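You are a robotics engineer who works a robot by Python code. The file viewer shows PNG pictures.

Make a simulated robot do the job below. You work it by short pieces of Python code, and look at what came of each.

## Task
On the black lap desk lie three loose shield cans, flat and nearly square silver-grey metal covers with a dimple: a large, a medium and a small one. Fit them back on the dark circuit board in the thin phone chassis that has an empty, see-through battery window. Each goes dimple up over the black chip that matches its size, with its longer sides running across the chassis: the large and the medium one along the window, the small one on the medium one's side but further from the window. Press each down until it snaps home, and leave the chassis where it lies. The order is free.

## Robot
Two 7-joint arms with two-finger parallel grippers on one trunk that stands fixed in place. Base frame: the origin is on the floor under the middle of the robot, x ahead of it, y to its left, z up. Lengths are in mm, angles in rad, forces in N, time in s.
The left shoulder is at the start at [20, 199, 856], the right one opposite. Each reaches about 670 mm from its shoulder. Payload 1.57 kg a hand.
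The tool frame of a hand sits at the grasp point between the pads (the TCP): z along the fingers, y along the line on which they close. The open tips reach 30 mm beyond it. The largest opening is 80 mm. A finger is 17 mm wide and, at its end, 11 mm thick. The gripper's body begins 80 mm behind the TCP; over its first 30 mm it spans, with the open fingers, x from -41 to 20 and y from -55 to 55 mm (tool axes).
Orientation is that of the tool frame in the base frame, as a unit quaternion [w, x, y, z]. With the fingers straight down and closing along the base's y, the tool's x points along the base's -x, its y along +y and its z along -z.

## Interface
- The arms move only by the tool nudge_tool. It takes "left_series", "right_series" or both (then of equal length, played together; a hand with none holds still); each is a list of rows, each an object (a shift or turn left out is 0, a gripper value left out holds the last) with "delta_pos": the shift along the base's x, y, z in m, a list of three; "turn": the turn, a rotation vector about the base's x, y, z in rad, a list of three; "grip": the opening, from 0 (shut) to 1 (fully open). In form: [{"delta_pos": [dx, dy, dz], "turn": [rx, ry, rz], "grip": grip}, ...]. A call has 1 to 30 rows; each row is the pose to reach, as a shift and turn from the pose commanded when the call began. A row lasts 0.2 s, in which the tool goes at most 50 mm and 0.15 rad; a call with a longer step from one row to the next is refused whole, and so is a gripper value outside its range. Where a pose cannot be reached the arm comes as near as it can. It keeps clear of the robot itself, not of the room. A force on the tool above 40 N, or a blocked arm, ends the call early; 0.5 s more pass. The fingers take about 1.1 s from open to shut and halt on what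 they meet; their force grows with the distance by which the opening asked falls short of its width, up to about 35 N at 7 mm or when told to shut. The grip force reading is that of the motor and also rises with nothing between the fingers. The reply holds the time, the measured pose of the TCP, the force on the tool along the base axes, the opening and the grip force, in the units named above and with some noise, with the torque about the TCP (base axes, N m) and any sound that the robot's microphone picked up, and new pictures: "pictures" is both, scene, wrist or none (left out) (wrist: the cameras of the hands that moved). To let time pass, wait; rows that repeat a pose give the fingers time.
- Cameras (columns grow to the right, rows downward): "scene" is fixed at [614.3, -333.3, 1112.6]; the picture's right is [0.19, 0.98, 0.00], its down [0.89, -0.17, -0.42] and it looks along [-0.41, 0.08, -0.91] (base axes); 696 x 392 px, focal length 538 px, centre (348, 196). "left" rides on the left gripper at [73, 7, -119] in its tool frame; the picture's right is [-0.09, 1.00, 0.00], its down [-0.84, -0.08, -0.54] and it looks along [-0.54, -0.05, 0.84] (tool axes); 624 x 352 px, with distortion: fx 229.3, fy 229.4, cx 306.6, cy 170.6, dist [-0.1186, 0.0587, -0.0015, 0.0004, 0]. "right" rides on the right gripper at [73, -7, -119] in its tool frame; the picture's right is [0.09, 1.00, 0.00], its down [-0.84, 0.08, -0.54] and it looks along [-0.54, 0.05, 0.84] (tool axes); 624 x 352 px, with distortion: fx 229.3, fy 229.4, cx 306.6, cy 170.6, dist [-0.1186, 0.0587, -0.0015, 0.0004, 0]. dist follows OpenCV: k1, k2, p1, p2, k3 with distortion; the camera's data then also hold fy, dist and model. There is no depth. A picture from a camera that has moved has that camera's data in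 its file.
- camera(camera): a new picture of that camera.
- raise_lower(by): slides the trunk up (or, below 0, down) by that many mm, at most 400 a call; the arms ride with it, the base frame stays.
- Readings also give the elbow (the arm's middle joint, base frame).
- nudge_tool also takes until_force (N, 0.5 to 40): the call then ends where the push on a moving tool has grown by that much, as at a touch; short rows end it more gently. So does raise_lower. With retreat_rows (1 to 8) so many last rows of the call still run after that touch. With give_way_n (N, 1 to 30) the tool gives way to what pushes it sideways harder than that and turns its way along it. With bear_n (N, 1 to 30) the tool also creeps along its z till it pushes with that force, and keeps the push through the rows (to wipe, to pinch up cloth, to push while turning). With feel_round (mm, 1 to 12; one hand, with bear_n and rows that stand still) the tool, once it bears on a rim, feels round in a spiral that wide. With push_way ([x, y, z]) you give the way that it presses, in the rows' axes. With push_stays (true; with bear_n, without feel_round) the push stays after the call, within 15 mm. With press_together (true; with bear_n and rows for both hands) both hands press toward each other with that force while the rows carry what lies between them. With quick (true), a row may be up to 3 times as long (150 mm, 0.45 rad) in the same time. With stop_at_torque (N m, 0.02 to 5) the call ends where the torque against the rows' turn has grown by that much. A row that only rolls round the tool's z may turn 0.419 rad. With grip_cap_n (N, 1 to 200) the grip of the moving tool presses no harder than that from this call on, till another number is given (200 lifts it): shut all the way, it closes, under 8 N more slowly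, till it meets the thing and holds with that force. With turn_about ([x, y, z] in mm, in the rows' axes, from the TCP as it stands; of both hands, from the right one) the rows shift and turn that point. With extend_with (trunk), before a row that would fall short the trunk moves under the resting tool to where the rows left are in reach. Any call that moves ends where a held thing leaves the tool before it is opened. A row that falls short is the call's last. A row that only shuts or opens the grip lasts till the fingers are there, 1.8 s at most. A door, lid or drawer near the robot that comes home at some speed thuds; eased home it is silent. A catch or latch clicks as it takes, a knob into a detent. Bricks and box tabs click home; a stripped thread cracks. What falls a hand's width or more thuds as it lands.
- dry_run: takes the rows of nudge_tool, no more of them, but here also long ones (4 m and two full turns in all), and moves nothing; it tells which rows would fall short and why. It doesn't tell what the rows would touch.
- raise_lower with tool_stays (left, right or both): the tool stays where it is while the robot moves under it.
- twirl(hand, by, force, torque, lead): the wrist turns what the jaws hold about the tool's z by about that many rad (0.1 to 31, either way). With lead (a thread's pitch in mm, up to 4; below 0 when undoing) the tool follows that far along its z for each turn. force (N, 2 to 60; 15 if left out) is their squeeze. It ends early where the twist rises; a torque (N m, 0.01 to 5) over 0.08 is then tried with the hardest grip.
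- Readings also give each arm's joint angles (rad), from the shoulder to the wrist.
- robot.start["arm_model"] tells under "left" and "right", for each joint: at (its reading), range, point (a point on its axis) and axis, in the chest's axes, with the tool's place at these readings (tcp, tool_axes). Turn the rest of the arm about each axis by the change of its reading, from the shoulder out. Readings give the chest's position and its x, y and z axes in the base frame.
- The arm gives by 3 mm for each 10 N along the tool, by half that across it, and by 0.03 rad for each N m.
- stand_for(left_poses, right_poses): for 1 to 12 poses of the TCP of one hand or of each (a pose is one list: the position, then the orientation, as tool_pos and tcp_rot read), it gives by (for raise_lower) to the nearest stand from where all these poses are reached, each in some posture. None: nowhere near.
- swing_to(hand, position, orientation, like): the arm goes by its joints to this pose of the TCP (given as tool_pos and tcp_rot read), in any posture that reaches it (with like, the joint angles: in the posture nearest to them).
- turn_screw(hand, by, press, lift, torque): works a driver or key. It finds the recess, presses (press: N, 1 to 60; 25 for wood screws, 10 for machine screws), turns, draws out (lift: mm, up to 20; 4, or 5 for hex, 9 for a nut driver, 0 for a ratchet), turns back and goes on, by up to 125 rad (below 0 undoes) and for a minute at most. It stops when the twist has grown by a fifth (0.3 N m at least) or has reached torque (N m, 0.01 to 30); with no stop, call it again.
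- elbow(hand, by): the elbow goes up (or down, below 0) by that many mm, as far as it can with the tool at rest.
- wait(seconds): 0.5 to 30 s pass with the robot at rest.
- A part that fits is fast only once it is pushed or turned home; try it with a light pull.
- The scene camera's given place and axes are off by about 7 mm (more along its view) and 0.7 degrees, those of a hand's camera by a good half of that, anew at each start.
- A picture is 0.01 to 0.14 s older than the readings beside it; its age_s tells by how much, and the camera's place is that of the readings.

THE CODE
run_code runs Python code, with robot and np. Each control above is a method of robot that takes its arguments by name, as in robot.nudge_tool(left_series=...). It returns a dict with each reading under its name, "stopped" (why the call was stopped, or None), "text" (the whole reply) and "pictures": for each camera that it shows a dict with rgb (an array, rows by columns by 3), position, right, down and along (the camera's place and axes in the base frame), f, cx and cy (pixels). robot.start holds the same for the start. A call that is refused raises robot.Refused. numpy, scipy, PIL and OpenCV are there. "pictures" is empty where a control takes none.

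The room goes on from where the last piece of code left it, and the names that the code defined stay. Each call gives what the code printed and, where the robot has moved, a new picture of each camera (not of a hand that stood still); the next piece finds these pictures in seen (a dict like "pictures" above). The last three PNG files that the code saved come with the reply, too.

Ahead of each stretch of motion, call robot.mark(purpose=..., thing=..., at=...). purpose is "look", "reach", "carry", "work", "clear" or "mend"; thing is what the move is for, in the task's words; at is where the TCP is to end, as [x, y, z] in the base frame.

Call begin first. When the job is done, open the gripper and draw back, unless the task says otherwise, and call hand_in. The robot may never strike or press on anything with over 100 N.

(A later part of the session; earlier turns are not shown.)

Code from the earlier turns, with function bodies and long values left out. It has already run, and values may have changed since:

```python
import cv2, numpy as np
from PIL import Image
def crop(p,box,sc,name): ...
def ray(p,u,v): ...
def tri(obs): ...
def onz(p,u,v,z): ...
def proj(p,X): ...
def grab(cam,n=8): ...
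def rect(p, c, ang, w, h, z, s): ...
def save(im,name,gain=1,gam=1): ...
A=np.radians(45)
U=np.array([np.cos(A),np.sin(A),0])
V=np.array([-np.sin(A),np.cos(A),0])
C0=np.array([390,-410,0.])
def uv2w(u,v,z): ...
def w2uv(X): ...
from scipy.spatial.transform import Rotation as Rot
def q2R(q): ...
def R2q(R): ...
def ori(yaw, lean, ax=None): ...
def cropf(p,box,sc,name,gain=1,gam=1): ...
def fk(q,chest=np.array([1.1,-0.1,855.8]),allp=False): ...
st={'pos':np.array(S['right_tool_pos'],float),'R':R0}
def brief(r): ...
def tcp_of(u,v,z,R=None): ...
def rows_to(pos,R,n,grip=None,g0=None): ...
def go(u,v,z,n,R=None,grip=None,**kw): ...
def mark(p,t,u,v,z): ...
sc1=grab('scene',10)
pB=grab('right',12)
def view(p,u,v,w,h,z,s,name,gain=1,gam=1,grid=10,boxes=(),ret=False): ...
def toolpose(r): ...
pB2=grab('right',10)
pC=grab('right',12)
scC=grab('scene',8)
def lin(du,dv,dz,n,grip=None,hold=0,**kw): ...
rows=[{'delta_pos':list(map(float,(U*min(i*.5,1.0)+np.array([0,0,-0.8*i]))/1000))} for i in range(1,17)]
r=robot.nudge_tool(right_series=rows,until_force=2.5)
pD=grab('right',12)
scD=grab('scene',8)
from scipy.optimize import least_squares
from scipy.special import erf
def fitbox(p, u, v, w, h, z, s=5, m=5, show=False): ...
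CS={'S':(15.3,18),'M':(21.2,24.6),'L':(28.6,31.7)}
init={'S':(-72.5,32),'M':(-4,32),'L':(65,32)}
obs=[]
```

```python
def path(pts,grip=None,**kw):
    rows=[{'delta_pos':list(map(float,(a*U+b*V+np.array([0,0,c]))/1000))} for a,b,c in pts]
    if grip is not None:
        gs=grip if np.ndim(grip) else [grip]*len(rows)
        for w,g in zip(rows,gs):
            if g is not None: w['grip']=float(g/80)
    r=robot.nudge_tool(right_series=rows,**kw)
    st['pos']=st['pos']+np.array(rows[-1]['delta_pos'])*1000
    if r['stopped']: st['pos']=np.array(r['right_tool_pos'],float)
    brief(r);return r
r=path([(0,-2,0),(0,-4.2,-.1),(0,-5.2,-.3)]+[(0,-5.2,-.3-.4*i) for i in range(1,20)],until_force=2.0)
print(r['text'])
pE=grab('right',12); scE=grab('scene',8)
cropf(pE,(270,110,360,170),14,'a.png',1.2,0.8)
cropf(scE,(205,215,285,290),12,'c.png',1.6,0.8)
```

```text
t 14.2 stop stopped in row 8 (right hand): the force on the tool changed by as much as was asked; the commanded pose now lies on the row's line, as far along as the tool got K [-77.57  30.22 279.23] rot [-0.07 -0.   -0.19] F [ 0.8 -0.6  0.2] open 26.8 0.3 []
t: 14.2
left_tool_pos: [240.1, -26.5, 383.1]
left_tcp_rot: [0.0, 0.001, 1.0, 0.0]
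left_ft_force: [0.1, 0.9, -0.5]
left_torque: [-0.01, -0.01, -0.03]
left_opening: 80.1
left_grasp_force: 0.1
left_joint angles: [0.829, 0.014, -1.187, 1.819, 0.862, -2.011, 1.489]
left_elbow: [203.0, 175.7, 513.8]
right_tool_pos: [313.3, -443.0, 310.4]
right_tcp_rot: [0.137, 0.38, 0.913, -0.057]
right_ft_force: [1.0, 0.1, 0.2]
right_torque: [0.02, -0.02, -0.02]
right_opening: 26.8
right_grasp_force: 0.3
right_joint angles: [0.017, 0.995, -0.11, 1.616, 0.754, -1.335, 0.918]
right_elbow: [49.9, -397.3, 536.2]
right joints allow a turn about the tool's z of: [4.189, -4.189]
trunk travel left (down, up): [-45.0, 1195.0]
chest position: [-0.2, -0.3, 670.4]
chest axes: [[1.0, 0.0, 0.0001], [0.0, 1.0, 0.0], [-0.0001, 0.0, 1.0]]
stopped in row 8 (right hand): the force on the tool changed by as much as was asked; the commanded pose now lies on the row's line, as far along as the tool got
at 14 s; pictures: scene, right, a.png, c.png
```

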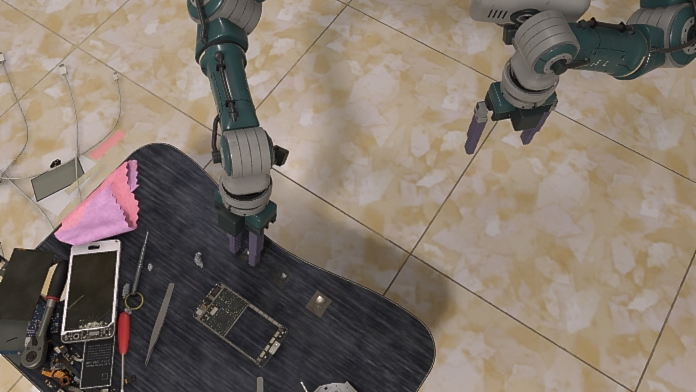

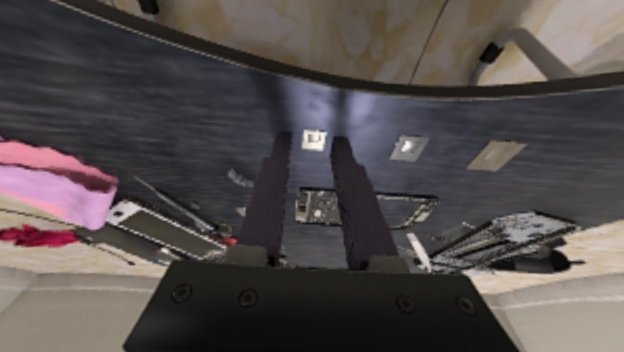

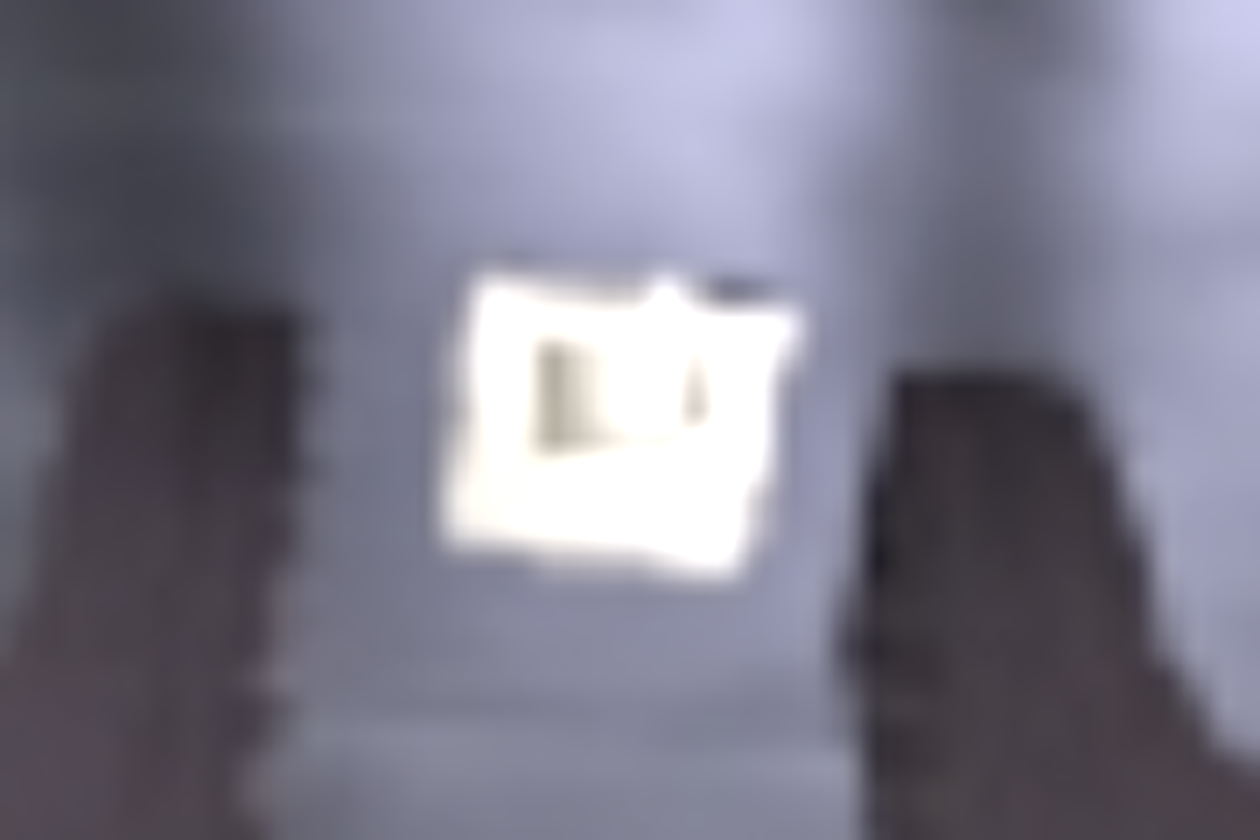

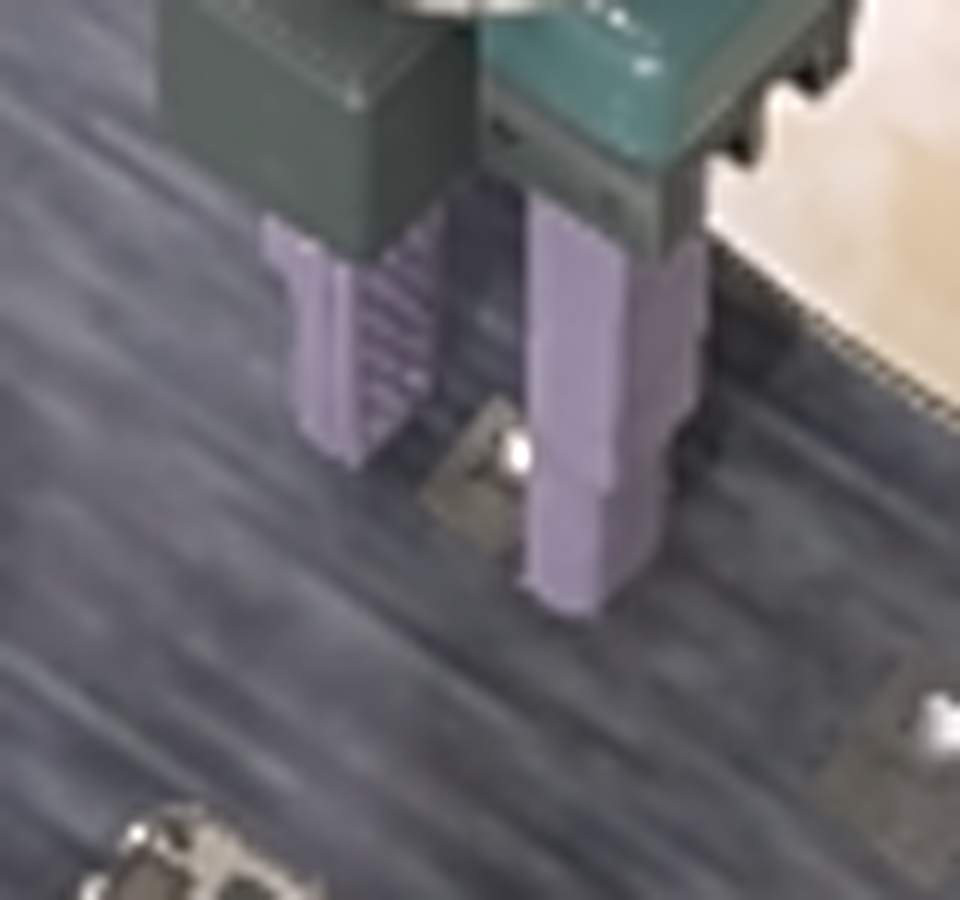

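```python
r=path([(0.6,0,-.15),(0.8,0,-.3)]+[(0.8,0,-.3)]*3,grip=0,grip_cap_n=10)
print(r['text'])
pF=grab('right',12); scF=grab('scene',8)
cropf(pF,(270,110,360,170),14,'a.png',1.2,0.8)
cropf(scF,(205,215,285,290),12,'c.png',1.6,0.8)
```

```text
t 16.4 stop None K [-76.23  29.73 280.83] rot [-0.07 -0.   -0.19] F [-0.3 -0.4 -0.8] open 14.5 8.5 []
t: 16.4
left_tool_pos: [240.1, -26.5, 383.1]
left_tcp_rot: [0.0, 0.001, 1.0, 0.0]
left_ft_force: [0.0, -0.3, -0.2]
left_mean force: [-0.18, 0.07, -0.43]
left_torque: [0.0, 0.01, 0.0]
left_opening: 80.1
left_grasp_force: 0.1
left_joint angles: [0.829, 0.014, -1.187, 1.819, 0.862, -2.009, 1.489]
left_elbow: [203.0, 175.7, 513.8]
right_tool_pos: [314.6, -442.4, 312.0]
right_tcp_rot: [0.137, 0.38, 0.913, -0.057]
right_ft_force: [0.1, -0.5, -0.8]
right_mean force: [-0.21, 0.38, -0.16]
right_torque: [0.02, 0.0, 0.01]
right_opening: 14.5
right_grasp_force: 8.5
right_joint angles: [0.024, 0.99, -0.115, 1.614, 0.75, -1.339, 0.918]
right_elbow: [47.9, -395.8, 537.9]
right joints allow a turn about the tool's z of: [4.189, -4.189]
trunk travel left (down, up): [-45.0, 1195.0]
chest position: [-0.3, -0.3, 670.4]
chest axes: [[1.0, 0.0, 0.0], [0.0, 1.0, 0.0], [0.0, 0.0, 1.0]]
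at 16 s; pictures: scene, right, a.png, c.png
```

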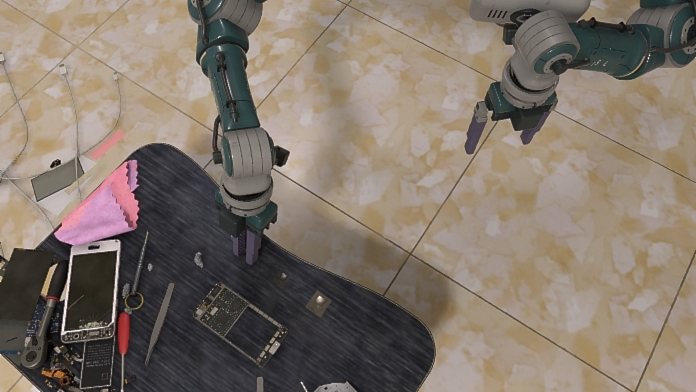

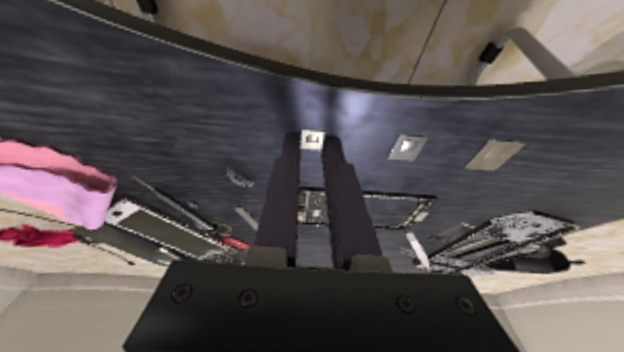

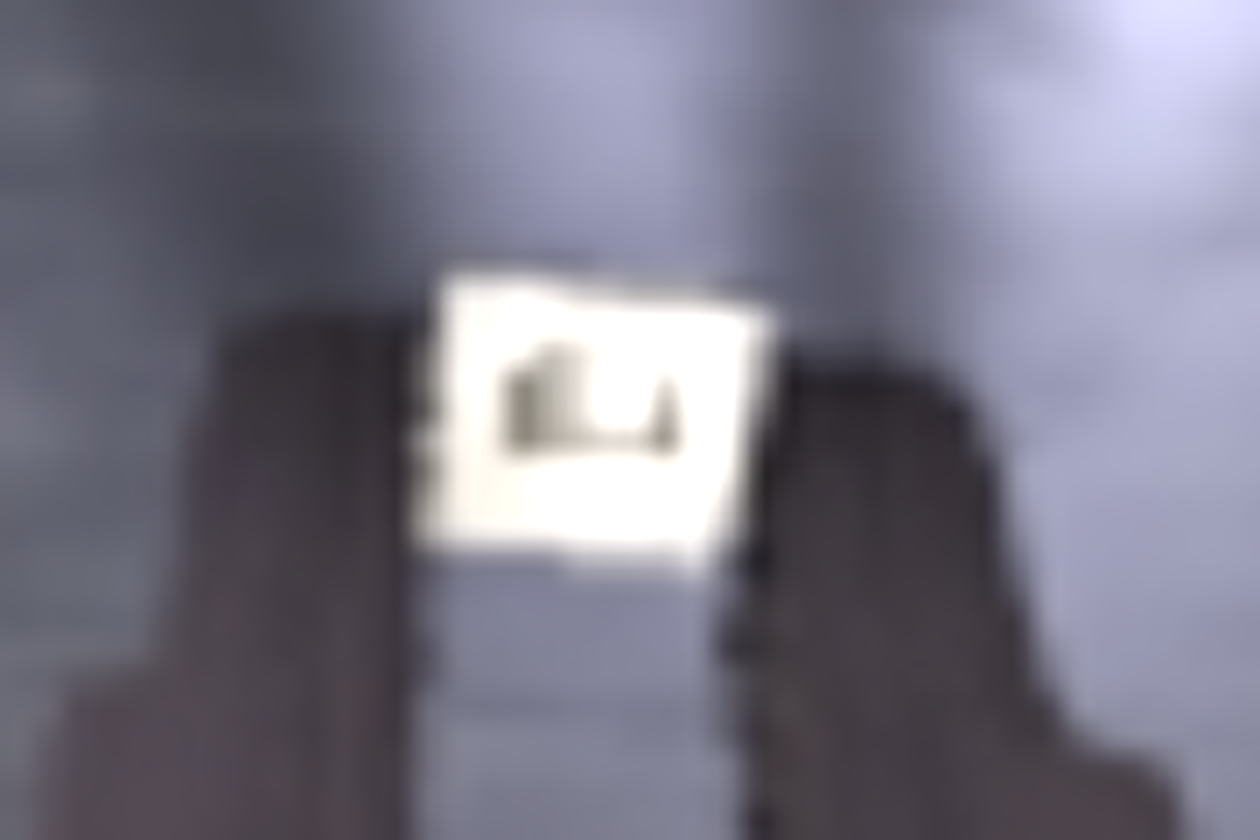

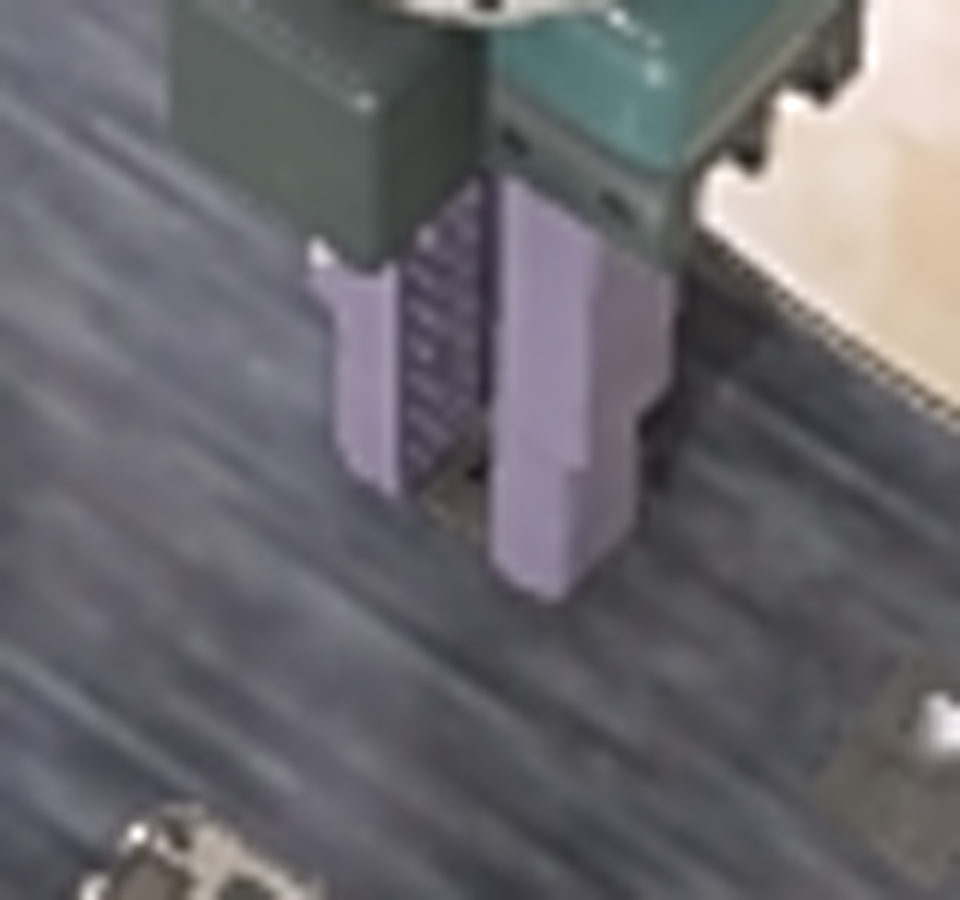

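```python
from scipy.ndimage import gaussian_filter, map_coordinates, binary_erosion, binary_dilation
ZT=288.;ZD=286.7
MU,MV,MW,MH,MS=-60,-10,380,250,1.5
mx=(np.arange(int(MW*MS))+.5)/MS-MW/2+MU; my=MV+MH/2-(np.arange(int(MH*MS))+.5)/MS
GU,GV=np.meshgrid(mx,my)
ref=rect(sc1,uv2w(MU,MV,0),A,MW,MH,ZD,MS)
save(cv2.resize(np.vstack([ref*2,rect(pF,uv2w(MU,MV,0),A,MW,MH,282,MS)*1.3]),None,fx=2,fy=2),'a.png')
```

```text
at 16 s; pictures: a.png
```

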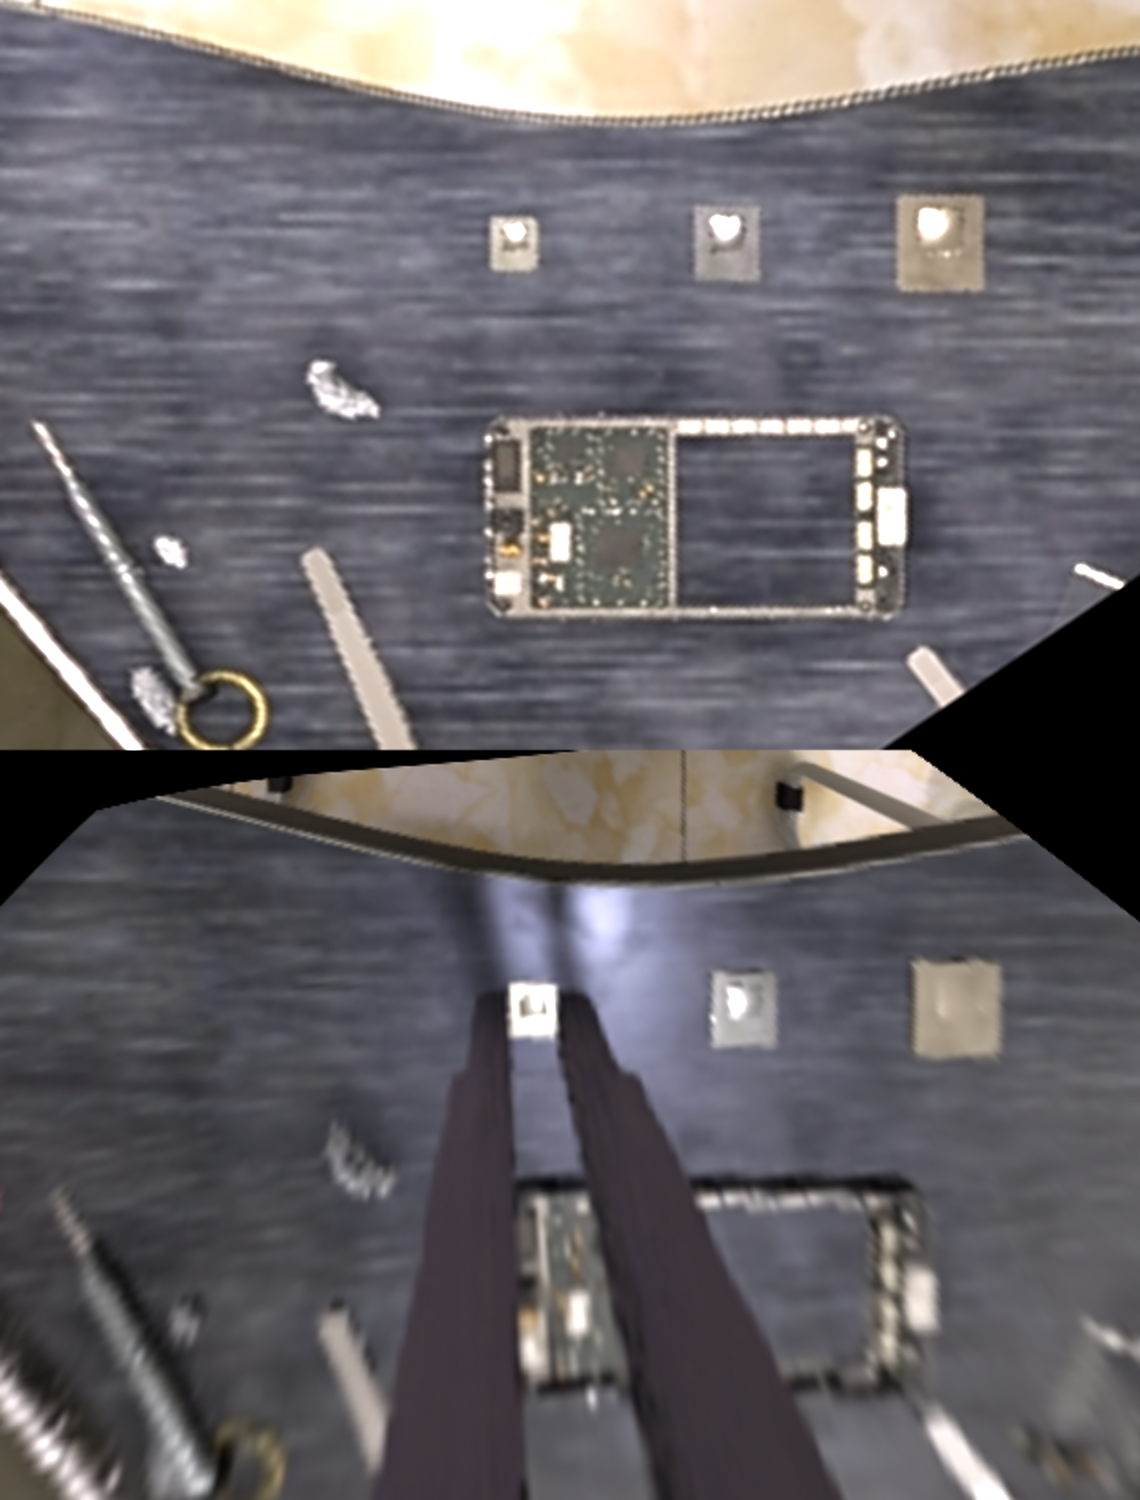

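```python
g=ref.mean(2)
desk=(gaussian_filter(ref[...,2]-ref[...,0],1.5)>1.5)&(gaussian_filter(g,1)<85)&(g>20)
def boxm(u0,u1,v0,v1): return (GU>u0)&(GU<u1)&(GV>v0)&(GV<v1)
desk&=~boxm(-90,55,-94,-22)&~boxm(-87,-69,23,44)&~boxm(-19,5,20,47)&~boxm(48,80,16,51)&~boxm(-260,-155,-140,-20)&~boxm(90,140,-140,-55)
desk=binary_erosion(desk,iterations=8)
def hp(im,m,s1,s2=9):
    m=m.astype(float)
    return gaussian_filter(im*m,s1)/(gaussian_filter(m,s1)+1e-6)-gaussian_filter(im*m,s2)/(gaussian_filter(m,s2)+1e-6)
B3=np.stack([U,V,[0,0,1.]])
def adj(p,x):
    # x: shift (u,v,z) and turn in degrees about u,v,z round a point near the tips
    q=dict(p);R=Rot.from_rotvec(np.radians(x[3:6])@B3)
    c=p['position']+160*p['along']-25*p['down']
    q['position']=c+R.apply(p['position']-c)+np.array(x[:3])@B3
    for k in ('right','down','along'): q[k]=R.apply(p[k])
    return q
XW=(C0+GU[...,None]*U+GV[...,None]*V+np.array([0,0,ZD])).reshape(-1,3)
def fmask(op):
    m=np.ones((352,624),np.uint8);h=(op+3.5)/2
    for sg in (-1,1):
        pts=[(312+sg*(h*1.42-8),60),(312+sg*(h*1.42+30),60),(312+sg*(h*1.42+26),132),(308+sg*(h*3.2+62),250),(308+sg*(h*3.2+90),351),(305+sg*(h*2.4-10),351),(305+sg*(h*2.4-10),262),(311+sg*(h*1.35-6),160)]
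        cv2.fillPoly(m,[np.array(pts).round().astype(np.int32)],0)
    m[250:]=0;m[:3]=0;m[:,:3]=0;m[:,-3:]=0
    if op<40: m[60:200,280:345]=0
    return m
def reg(p,op,x0=(-4,5,4,0,0,0),fix=None,verbose=True,extra=None):
    img=np.log(p['rgb'].mean(2).astype(np.float32)+10);fm=fmask(op);x=np.array(x0,float)
    lg=np.log(g+10)
    def samp(x):
        uv=proj(adj(p,x),XW).reshape(GU.shape+(2,))
        return map_coordinates(img,[uv[...,1],uv[...,0]],order=1,mode='nearest'),uv.astype(np.float32)
    free=[0,1,2] if fix else list(range(6))
    for s1 in (4,4,3,3,2,2,1.3,1.3,1.3,1.3,1.3,1.3):
        a,uv=samp(x);m=desk&(cv2.remap(fm,uv[...,0],uv[...,1],cv2.INTER_NEAREST)>0)
        m&=(np.linalg.norm(XW-p['position'],axis=1)<270).reshape(GU.shape)
        if extra is not None: m&=extra
        rf=hp(lg,m,s1)[m];h=hp(a,m,s1)[m];J=[]
        for i in free:
            d=np.zeros(6);d[i]=0.3 if i<3 else 0.15
            J.append((hp(samp(x+d)[0]-samp(x-d)[0],m,s1)[m])/(2*d[i]))
        J=np.array(J).T
        sol=np.linalg.lstsq(np.c_[J,-rf],-h,rcond=None)[0]
        x[free]+=1.4*sol[:-1]
    cc=np.corrcoef(rf,h)[0,1]
    q=adj(p,x)
    if verbose: print('cc %.2f'%cc,'x',x.round(2),'last',np.abs(sol[:-1]).max().round(3),'tipref',tipref(q).round(2))
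    return q,x
def tipref(q):
    o,d=ray(q,312.0,134.0);return w2uv(o+d*161.0/(d@q['along']))
Q={}
for nm,p,op in (('B',pB,80),('B2',pB2,80),('C',pC,27),('D',pD,27),('E',pE,27),('F',pF,14.5)):
    print(nm,end=' ');Q[nm],x=reg(p,op)
    print('    ',[fitbox(Q[nm],*c,*CS[k],ZT).round(2) for k,c in zip('SML',((-78,33.3),(-7.2,33.8),(64,33.5)))])
```

```text
B code17:29: RuntimeWarning: invalid value encountered in log
  lg=np.log(g+10)
cc 0.74 x [-3.28  6.2   7.67  0.18  0.62 -0.35] last 0.028 tipref [-79.54  43.63 332.27]
     [array([-76.87,  33.44,  16.3 ,  19.  ]), array([-6.23, 33.63, 21.48, 24.36]), array([64.37, 33.98, 28.5 , 31.6 ])]
B2 cc 0.78 x [-4.82  5.97  7.59  0.04  0.54 -0.47] last 0.006 tipref [-79.54  43.61 310.53]
     [array([-76.51,  33.38,  15.97,  18.  ]), array([-5.84, 33.47, 21.43, 24.4 ]), array([64.58, 33.92, 28.67, 31.66])]
C cc 0.88 x [-5.89  6.87  6.25 -0.31  0.12 -0.04] last 0.148 tipref [-80.17  42.35 299.59]
     [array([-78.09,  33.63,  15.89,  18.51]), array([-7.29, 33.71, 21.59, 24.47]), array([63.34, 34.07, 28.76, 31.62])]
D cc 0.85 x [-4.72  8.12  6.47  0.14  0.18 -0.21] last 0.249 tipref [-78.09  42.82 287.97]
     [array([-77.75,  33.04,  15.48,  17.84]), array([-6.78, 33.02, 21.57, 24.29]), array([64.37, 33.13, 28.77, 31.63])]
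E cc 0.86 x [-4.34  6.63  6.75  0.09  0.24 -0.07] last 0.123 tipref [-79.    37.58 285.99]
     [array([-77.59,  33.62,  15.74,  17.82]), array([-6.82, 33.7 , 21.42, 24.1 ]), array([63.98, 33.98, 28.48, 31.49])]
F cc 0.84 x [-5.01  5.82  6.64  0.24  0.19 -0.06] last 0.093 tipref [-77.51  37.49 286.09]
     [array([-77.27,  33.59,  15.65,  17.59]), array([-6.76, 33.67, 21.53, 24.15]), array([64.29, 34.01, 28.57, 31.53])]
at 16 s; pictures: none, as the robot has not moved
```

```python
g=np.clip(g,0,None)
def arc(du,dv,z1,n,zpk=None,lead=0.25):
    # rise first, travel smoothly, end at height z1
    pts=[]
    ss=lambda t:0.5-0.5*np.cos(np.pi*np.clip(t,0,1))
    zpk=z1 if zpk is None else zpk
    for i in range(1,n+1):
        t=i/n;s=ss((t-lead)/(1-lead))
        pts.append((du*s,dv*s,zpk*ss(t/0.6)+(z1-zpk)*ss((t-0.6)/0.4)))
    return pts
mark('carry','small shield can',-58,-41,283)
r=path(arc(18.5,-70.7,27,10))
pG=grab('right',12); scG=grab('scene',8)
Q['G'],x=reg(pG,14.5,x0=(-4.7,6.5,6.6,0.1,0.2,-0.1))
cropf(pG,(265,85,395,175),10,'a.png',1.2,0.8)
view(Q['G'],-45,-45,90,70,289.5,12,'b.png',1.2,grid=5)
view(sc1,-45,-45,90,70,289.5,12,'c.png',1.8,grid=5)
```

```text
t 18.7 stop None K [-58.02 -39.19 306.13] rot [-0.02 -0.07  0.07] F [-0.9  0.6  0.8] open 14.5 8.3 []
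cc 0.72 x [-4.59  5.2   5.99 -0.23  0.02 -0.11] last 0.025 tipref [-59.27 -33.99 312.58]
at 19 s; pictures: scene, right, a.png, b.png, c.png
```

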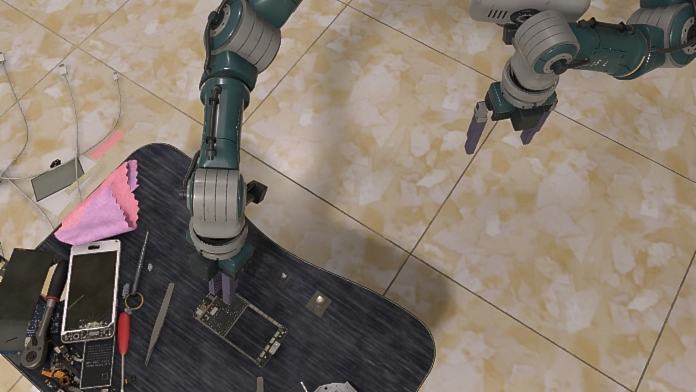

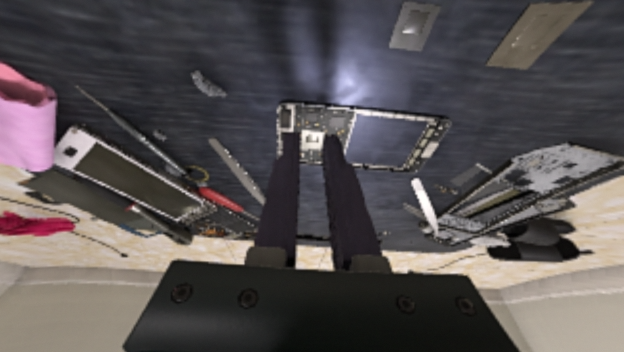

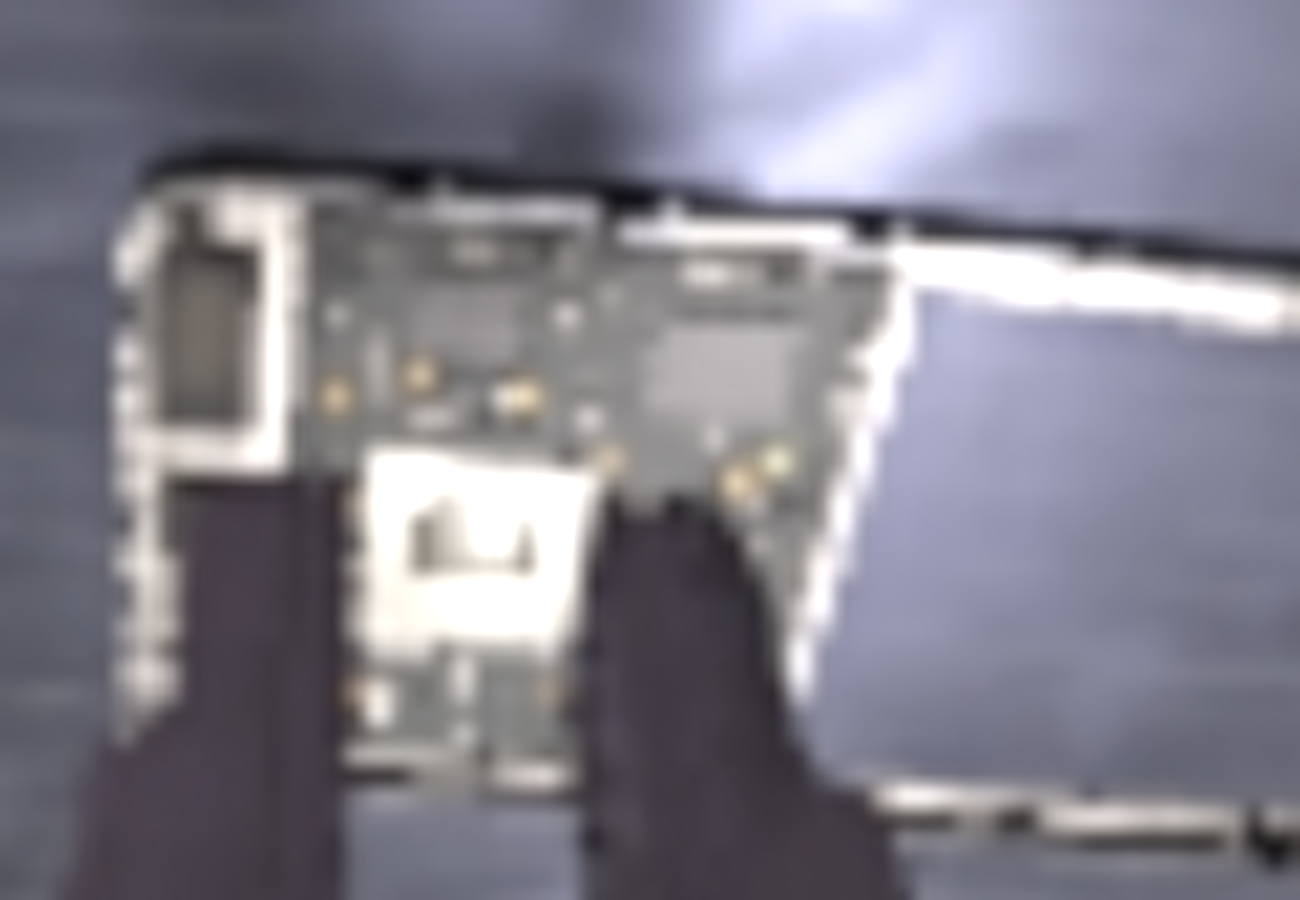

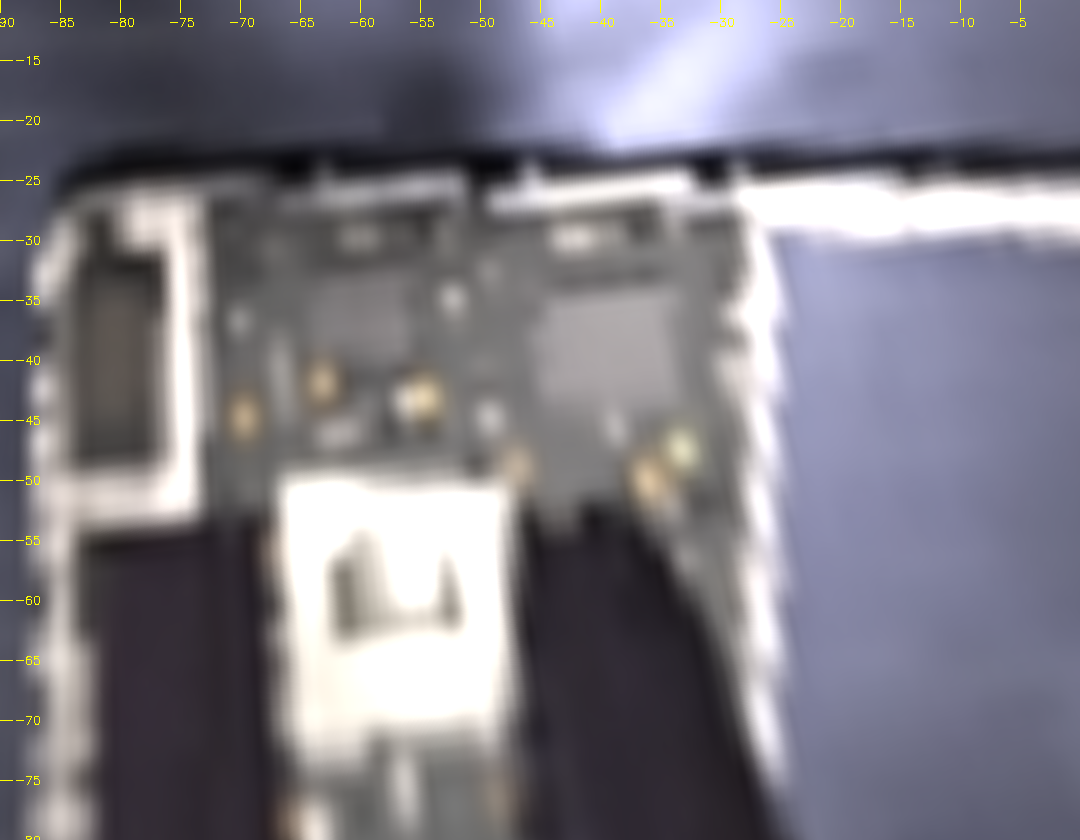

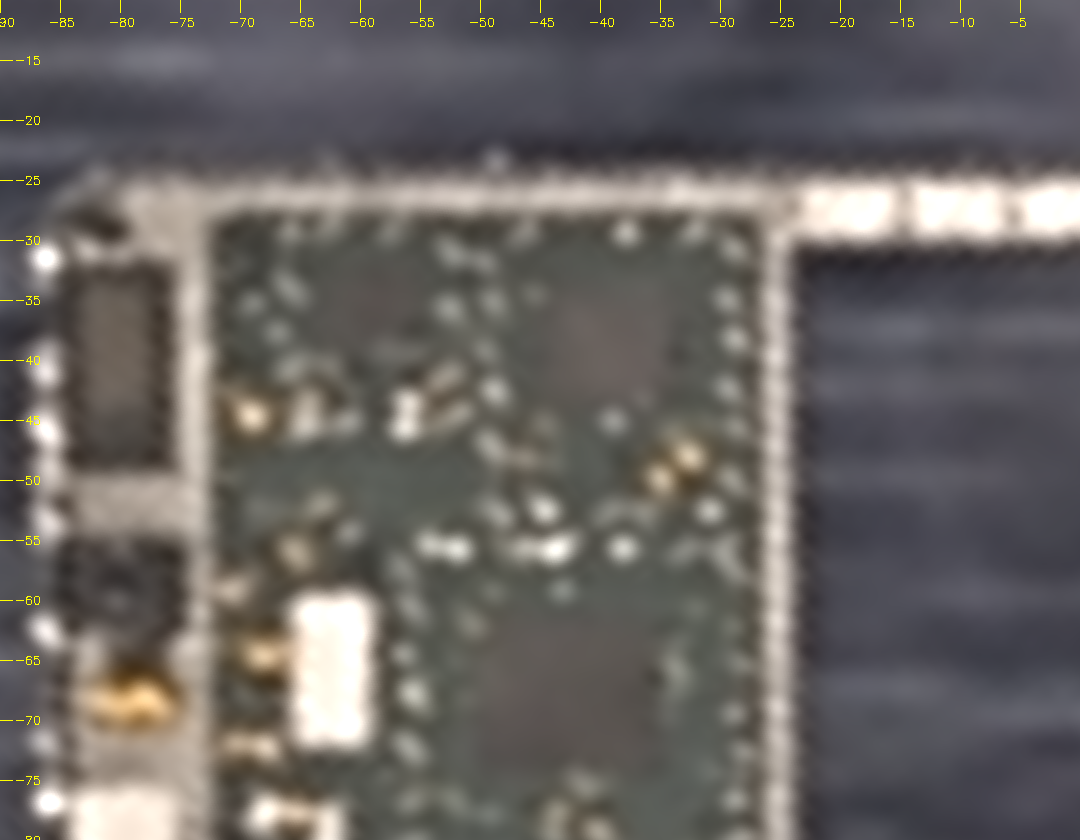

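```python
SEAT={'S':(-59.3,-37.2),'M':(-39.1,-40.9),'L':(-42.5,-70.85)}
CS={'S':(15.4,17.7),'M':(21.45,24.6),'L':(28.7,31.9)}
BOX=[SEAT[k]+CS[k] for k in 'SML']
def ease(du,dv,dz,n): return [tuple(np.array([du,dv,dz])*(0.5-0.5*np.cos(np.pi*i/n))) for i in range(1,n+1)]
X0=(-4.7,6.0,6.4,0.0,0.1,-0.1)
def look(nm,op,k,z=290.5):
    p=grab('right',12);s=grab('scene',8);q,x=reg(p,op,x0=X0);Q[nm]=q;Q[nm+'s']=s;Q[nm+'p']=p
    u,v=SEAT[k]
    a=view(q,u,v,56,56,z,12,None,1.1,grid=5,boxes=BOX,ret=True);b=view(s,u,v,56,56,z,12,None,1.9,grid=5,boxes=BOX,ret=True)
    Image.fromarray(np.hstack([a,b])).save('a.png')
    cropf(p,(270,105,360,175),12,'b.png',1.1,0.8)
    return q
r=path(ease(-0.6,0.7,-20.5,6))
q=look('H',14.5,'S',293.9)
```

```text
t 20.3 stop None K [-57.79 -38.79 285.63] rot [-0.06  0.04  0.06] F [0.1 0.5 0.1] open 14.5 9.0 []
cc 0.73 x [-5.42  5.89  6.25 -0.22  0.17 -0.05] last 0.008 tipref [-59.74 -34.33 292.05]
at 20 s; pictures: scene, right, a.png, b.png
```

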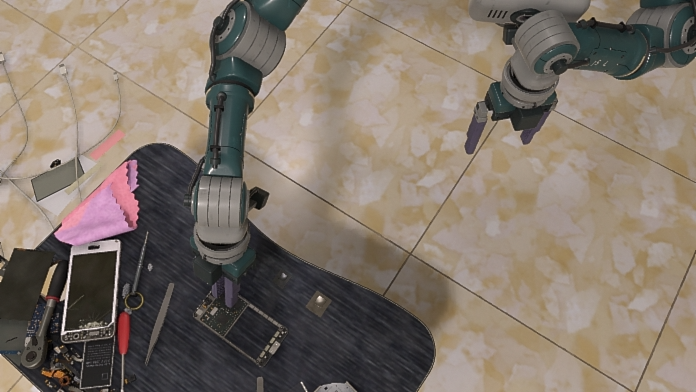

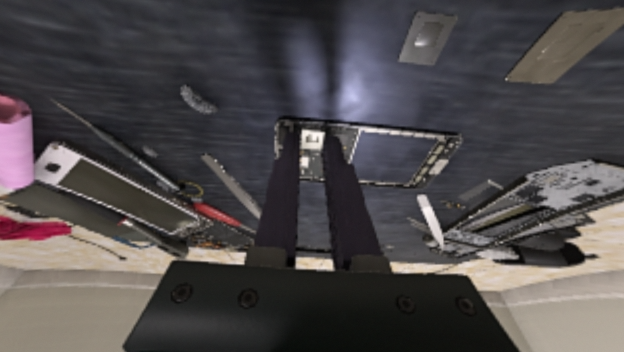

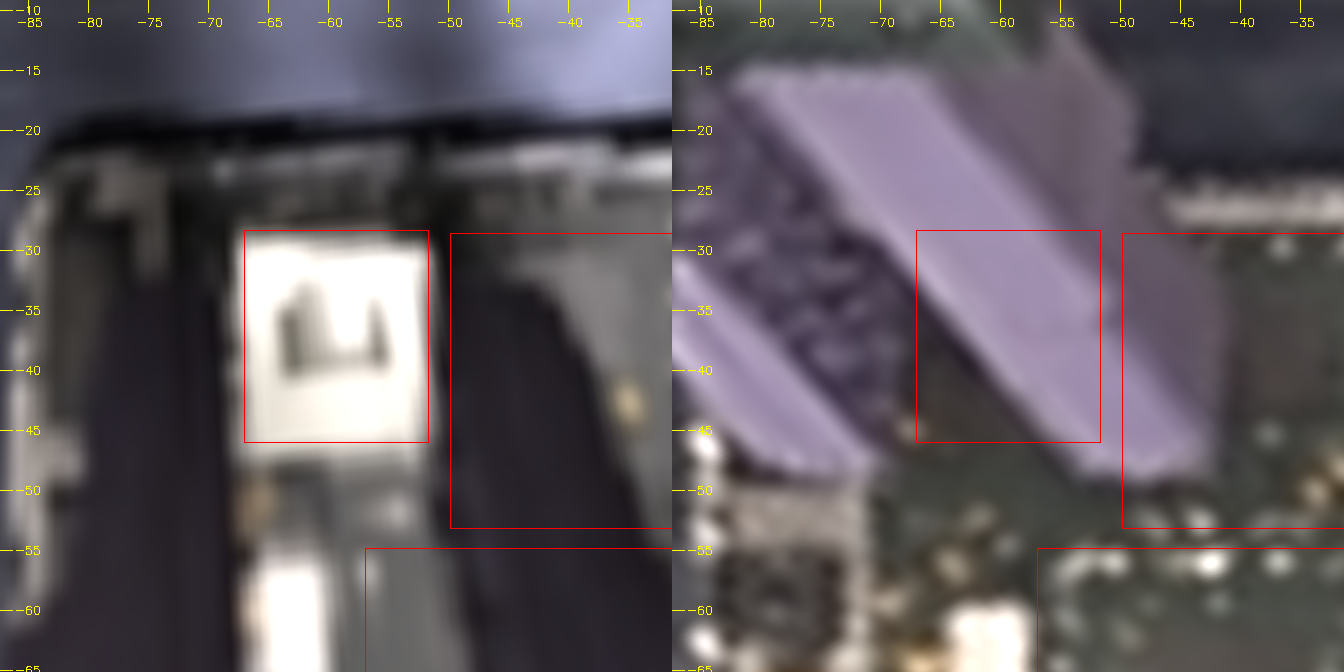

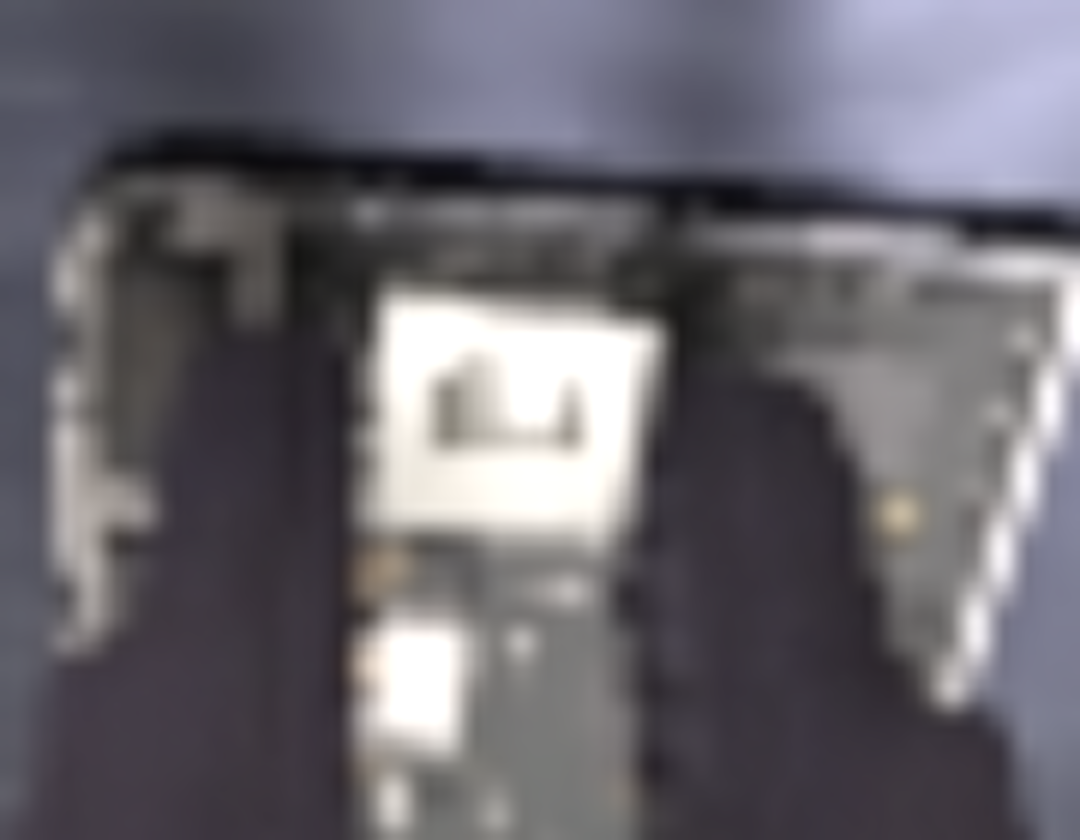

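```python
def cmp(q,name='c.png',z=289.5,u=-17,v=-57,w=150,h=76,s=8,sref=None):
    a=view(q,u,v,w,h,z,s,None,1.2,grid=5,boxes=BOX,ret=True);b=view(sc1 if sref is None else sref,u,v,w,h,z,s,None,1.8,grid=5,boxes=BOX,ret=True)
    Image.fromarray(np.vstack([a,b])).save(name)
cmp(Q['H'])
def prof(p,u0,u1,v0,v1,z,axis):
    s=8;im=rect(p,uv2w((u0+u1)/2,(v0+v1)/2,0),A,u1-u0,v1-v0,z,s).mean(2)
    if axis=='u': return u0+(np.arange(im.shape[1])+.5)/s,im.mean(0)
    return v1-(np.arange(im.shape[0])+.5)/s,im.mean(1)
def edges(t,f,thr=0.3):
    d=np.gradient(gaussian_filter(f,2));a=np.abs(d)
    return [(round(float(t[i]),2),'+' if d[i]>0 else '-') for i in range(1,len(t)-1) if a[i]>a[i-1] and a[i]>=a[i+1] and a[i]>thr*a.max()]
for nm,p in (('scene',sc1),('H',Q['H']),('G',Q['G']),('B2',Q['B2'])):
    print(nm,'conn',edges(*prof(p,-69,-55,-70,-62,290,'u')),'v',edges(*prof(p,-64.5,-60,-75,-56,290,'v')))
    print(nm,'left',edges(*prof(p,-90,-70,-48,-34,289.5,'u')))
    print(nm,'rail',edges(*prof(p,-20,10,-35,-20,289.5,'v')),edges(*prof(p,-20,10,-95,-80,289.5,'v')))
```

```text
scene conn [(-65.44, '+'), (-58.94, '-'), (-56.56, '+')] v [(-59.56, '+'), (-72.19, '-')]
scene left [(-87.19, '+'), (-85.06, '-'), (-75.19, '+'), (-72.56, '-')]
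scene rail [(-25.19, '+'), (-29.81, '-')] [(-87.69, '+'), (-90.56, '-')]
H conn [(-67.06, '+'), (-65.56, '+'), (-59.81, '-')] v [(-58.31, '+'), (-59.69, '+'), (-60.44, '+'), (-70.44, '-'), (-71.44, '-'), (-72.81, '-')]
H left [(-86.94, '+'), (-85.56, '-'), (-83.94, '-')]
H rail [(-22.06, '-'), (-25.44, '+'), (-29.44, '-')] [(-84.69, '+'), (-88.06, '-')]
G conn [(-67.56, '+'), (-66.56, '+'), (-65.81, '+')] v [(-56.44, '-'), (-62.94, '+'), (-70.44, '-'), (-71.69, '-'), (-72.94, '-')]
G left [(-87.44, '+'), (-84.19, '-'), (-75.69, '+'), (-73.81, '-')]
G rail [(-22.19, '-'), (-25.19, '+'), (-29.44, '-')] [(-84.69, '+'), (-88.31, '-')]
B2 conn [(-64.69, '+'), (-59.44, '-')] v [(-57.06, '+'), (-59.19, '+'), (-61.06, '+'), (-69.19, '-'), (-71.31, '-'), (-73.44, '-')]
B2 left [(-86.44, '+'), (-83.06, '-'), (-75.44, '+'), (-72.06, '-')]
B2 rail [(-25.19, '+'), (-28.81, '-')] [(-81.81, '+'), (-86.94, '-'), (-92.56, '+')]
at 20 s; pictures: c.png
```

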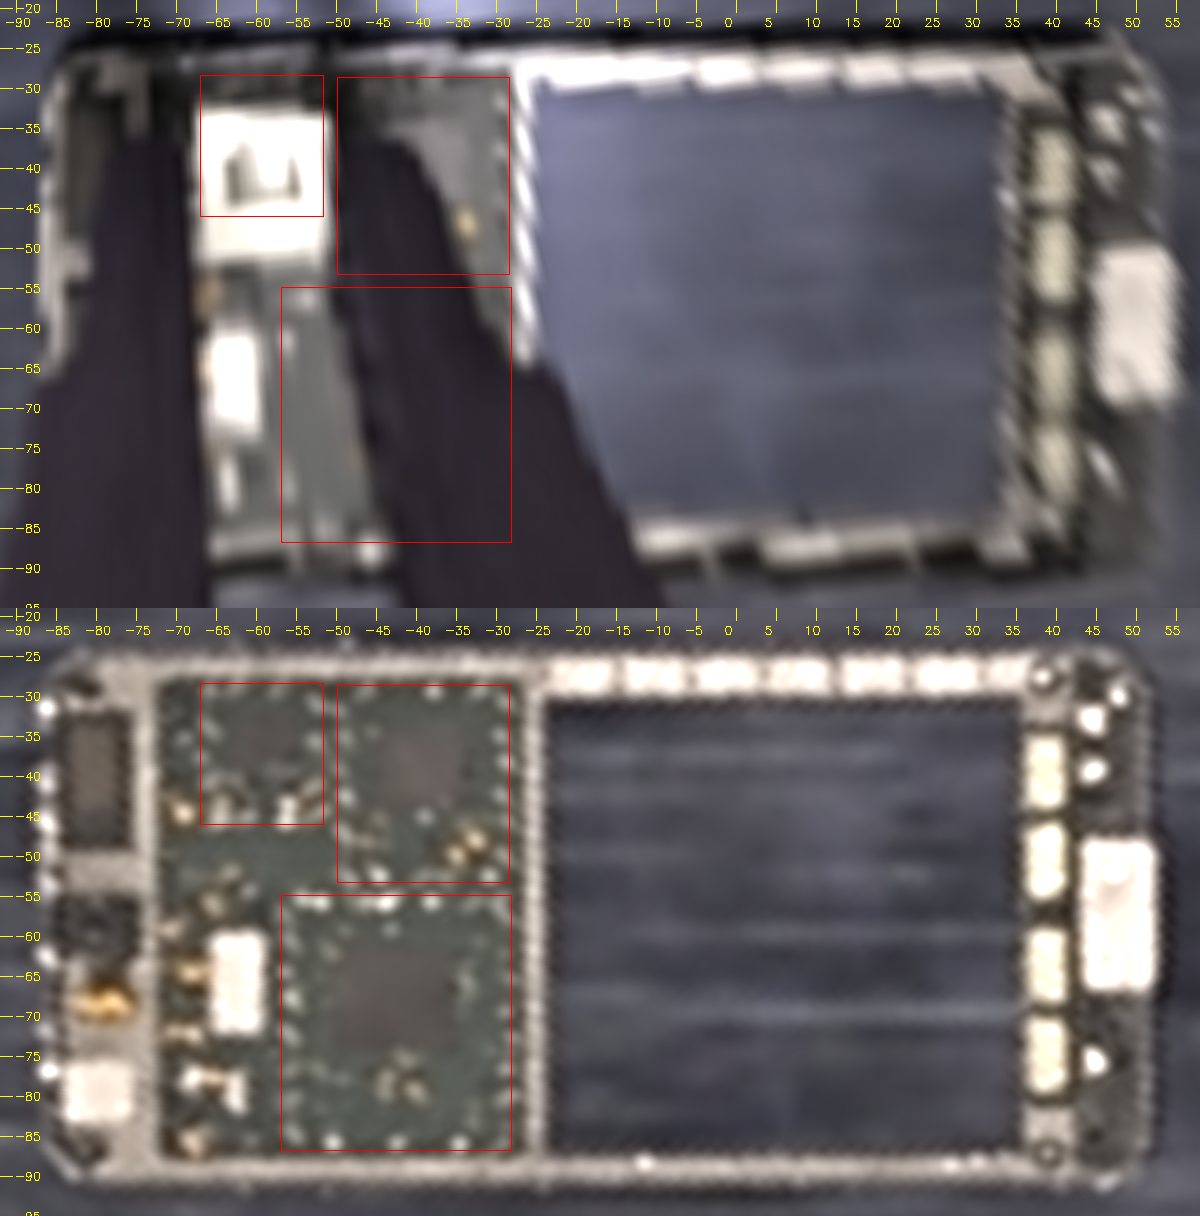

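```python
def fshift(sa,ta,sb,tb):
    # residual shift of the fingertips in scene picture b against a, after the shift expected from tipref
    def f(s,t):
        im=rect(s,uv2w(t[0]-3,t[1]-10,0),A,56,24,t[2]+6,8)
        return gaussian_filter(np.clip(im[...,2]+im[...,0]-2*im[...,1]-12,0,22),3).astype(np.float32)
    a,b=f(sa,ta),f(sb,tb)
    m=cv2.matchTemplate(b,a[24:-24,24:-24],cv2.TM_CCOEFF_NORMED);_,mxv,_,loc=cv2.minMaxLoc(m)
    return (loc[0]-24)/8,-(loc[1]-24)/8,round(mxv,3)
print(fshift(scF,tipref(Q['F']),Q['Hs'],tipref(Q['H'])),fshift(scF,tipref(Q['F']),scG,tipref(Q['G'])))
```

```text
(0.375, 0.125, 0.981) (0.5, -0.25, 0.983)
at 20 s; pictures: none, as the robot has not moved
```

```python
r=path([(-.1,0.6,-.4),(-.1,1.0,-.9)]+[(-.1,1.0,-.9-.45*i) for i in range(1,12)],until_force=3.0)
q=look('I',14.5,'S',290.5)
print(fshift(scF,tipref(Q['F']),Q['Is'],tipref(q)))
```

```text
t 23.1 stop stopped in row 11 (right hand): the force on the tool changed by as much as was asked; the commanded pose now lies on the row's line, as far along as the tool got K [-57.69 -37.83 283.03] rot [-0.12  0.12 -0.11] F [0.1 0.6 1.5] open 14.6 8.4 []
cc 0.73 x [-5.99  6.44  6.51 -0.18 -0.04  0.09] last 0.014 tipref [-60.13 -33.09 289.23]
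(0.75, 0.125, 0.979)
at 23 s; pictures: scene, a.png, b.png
```

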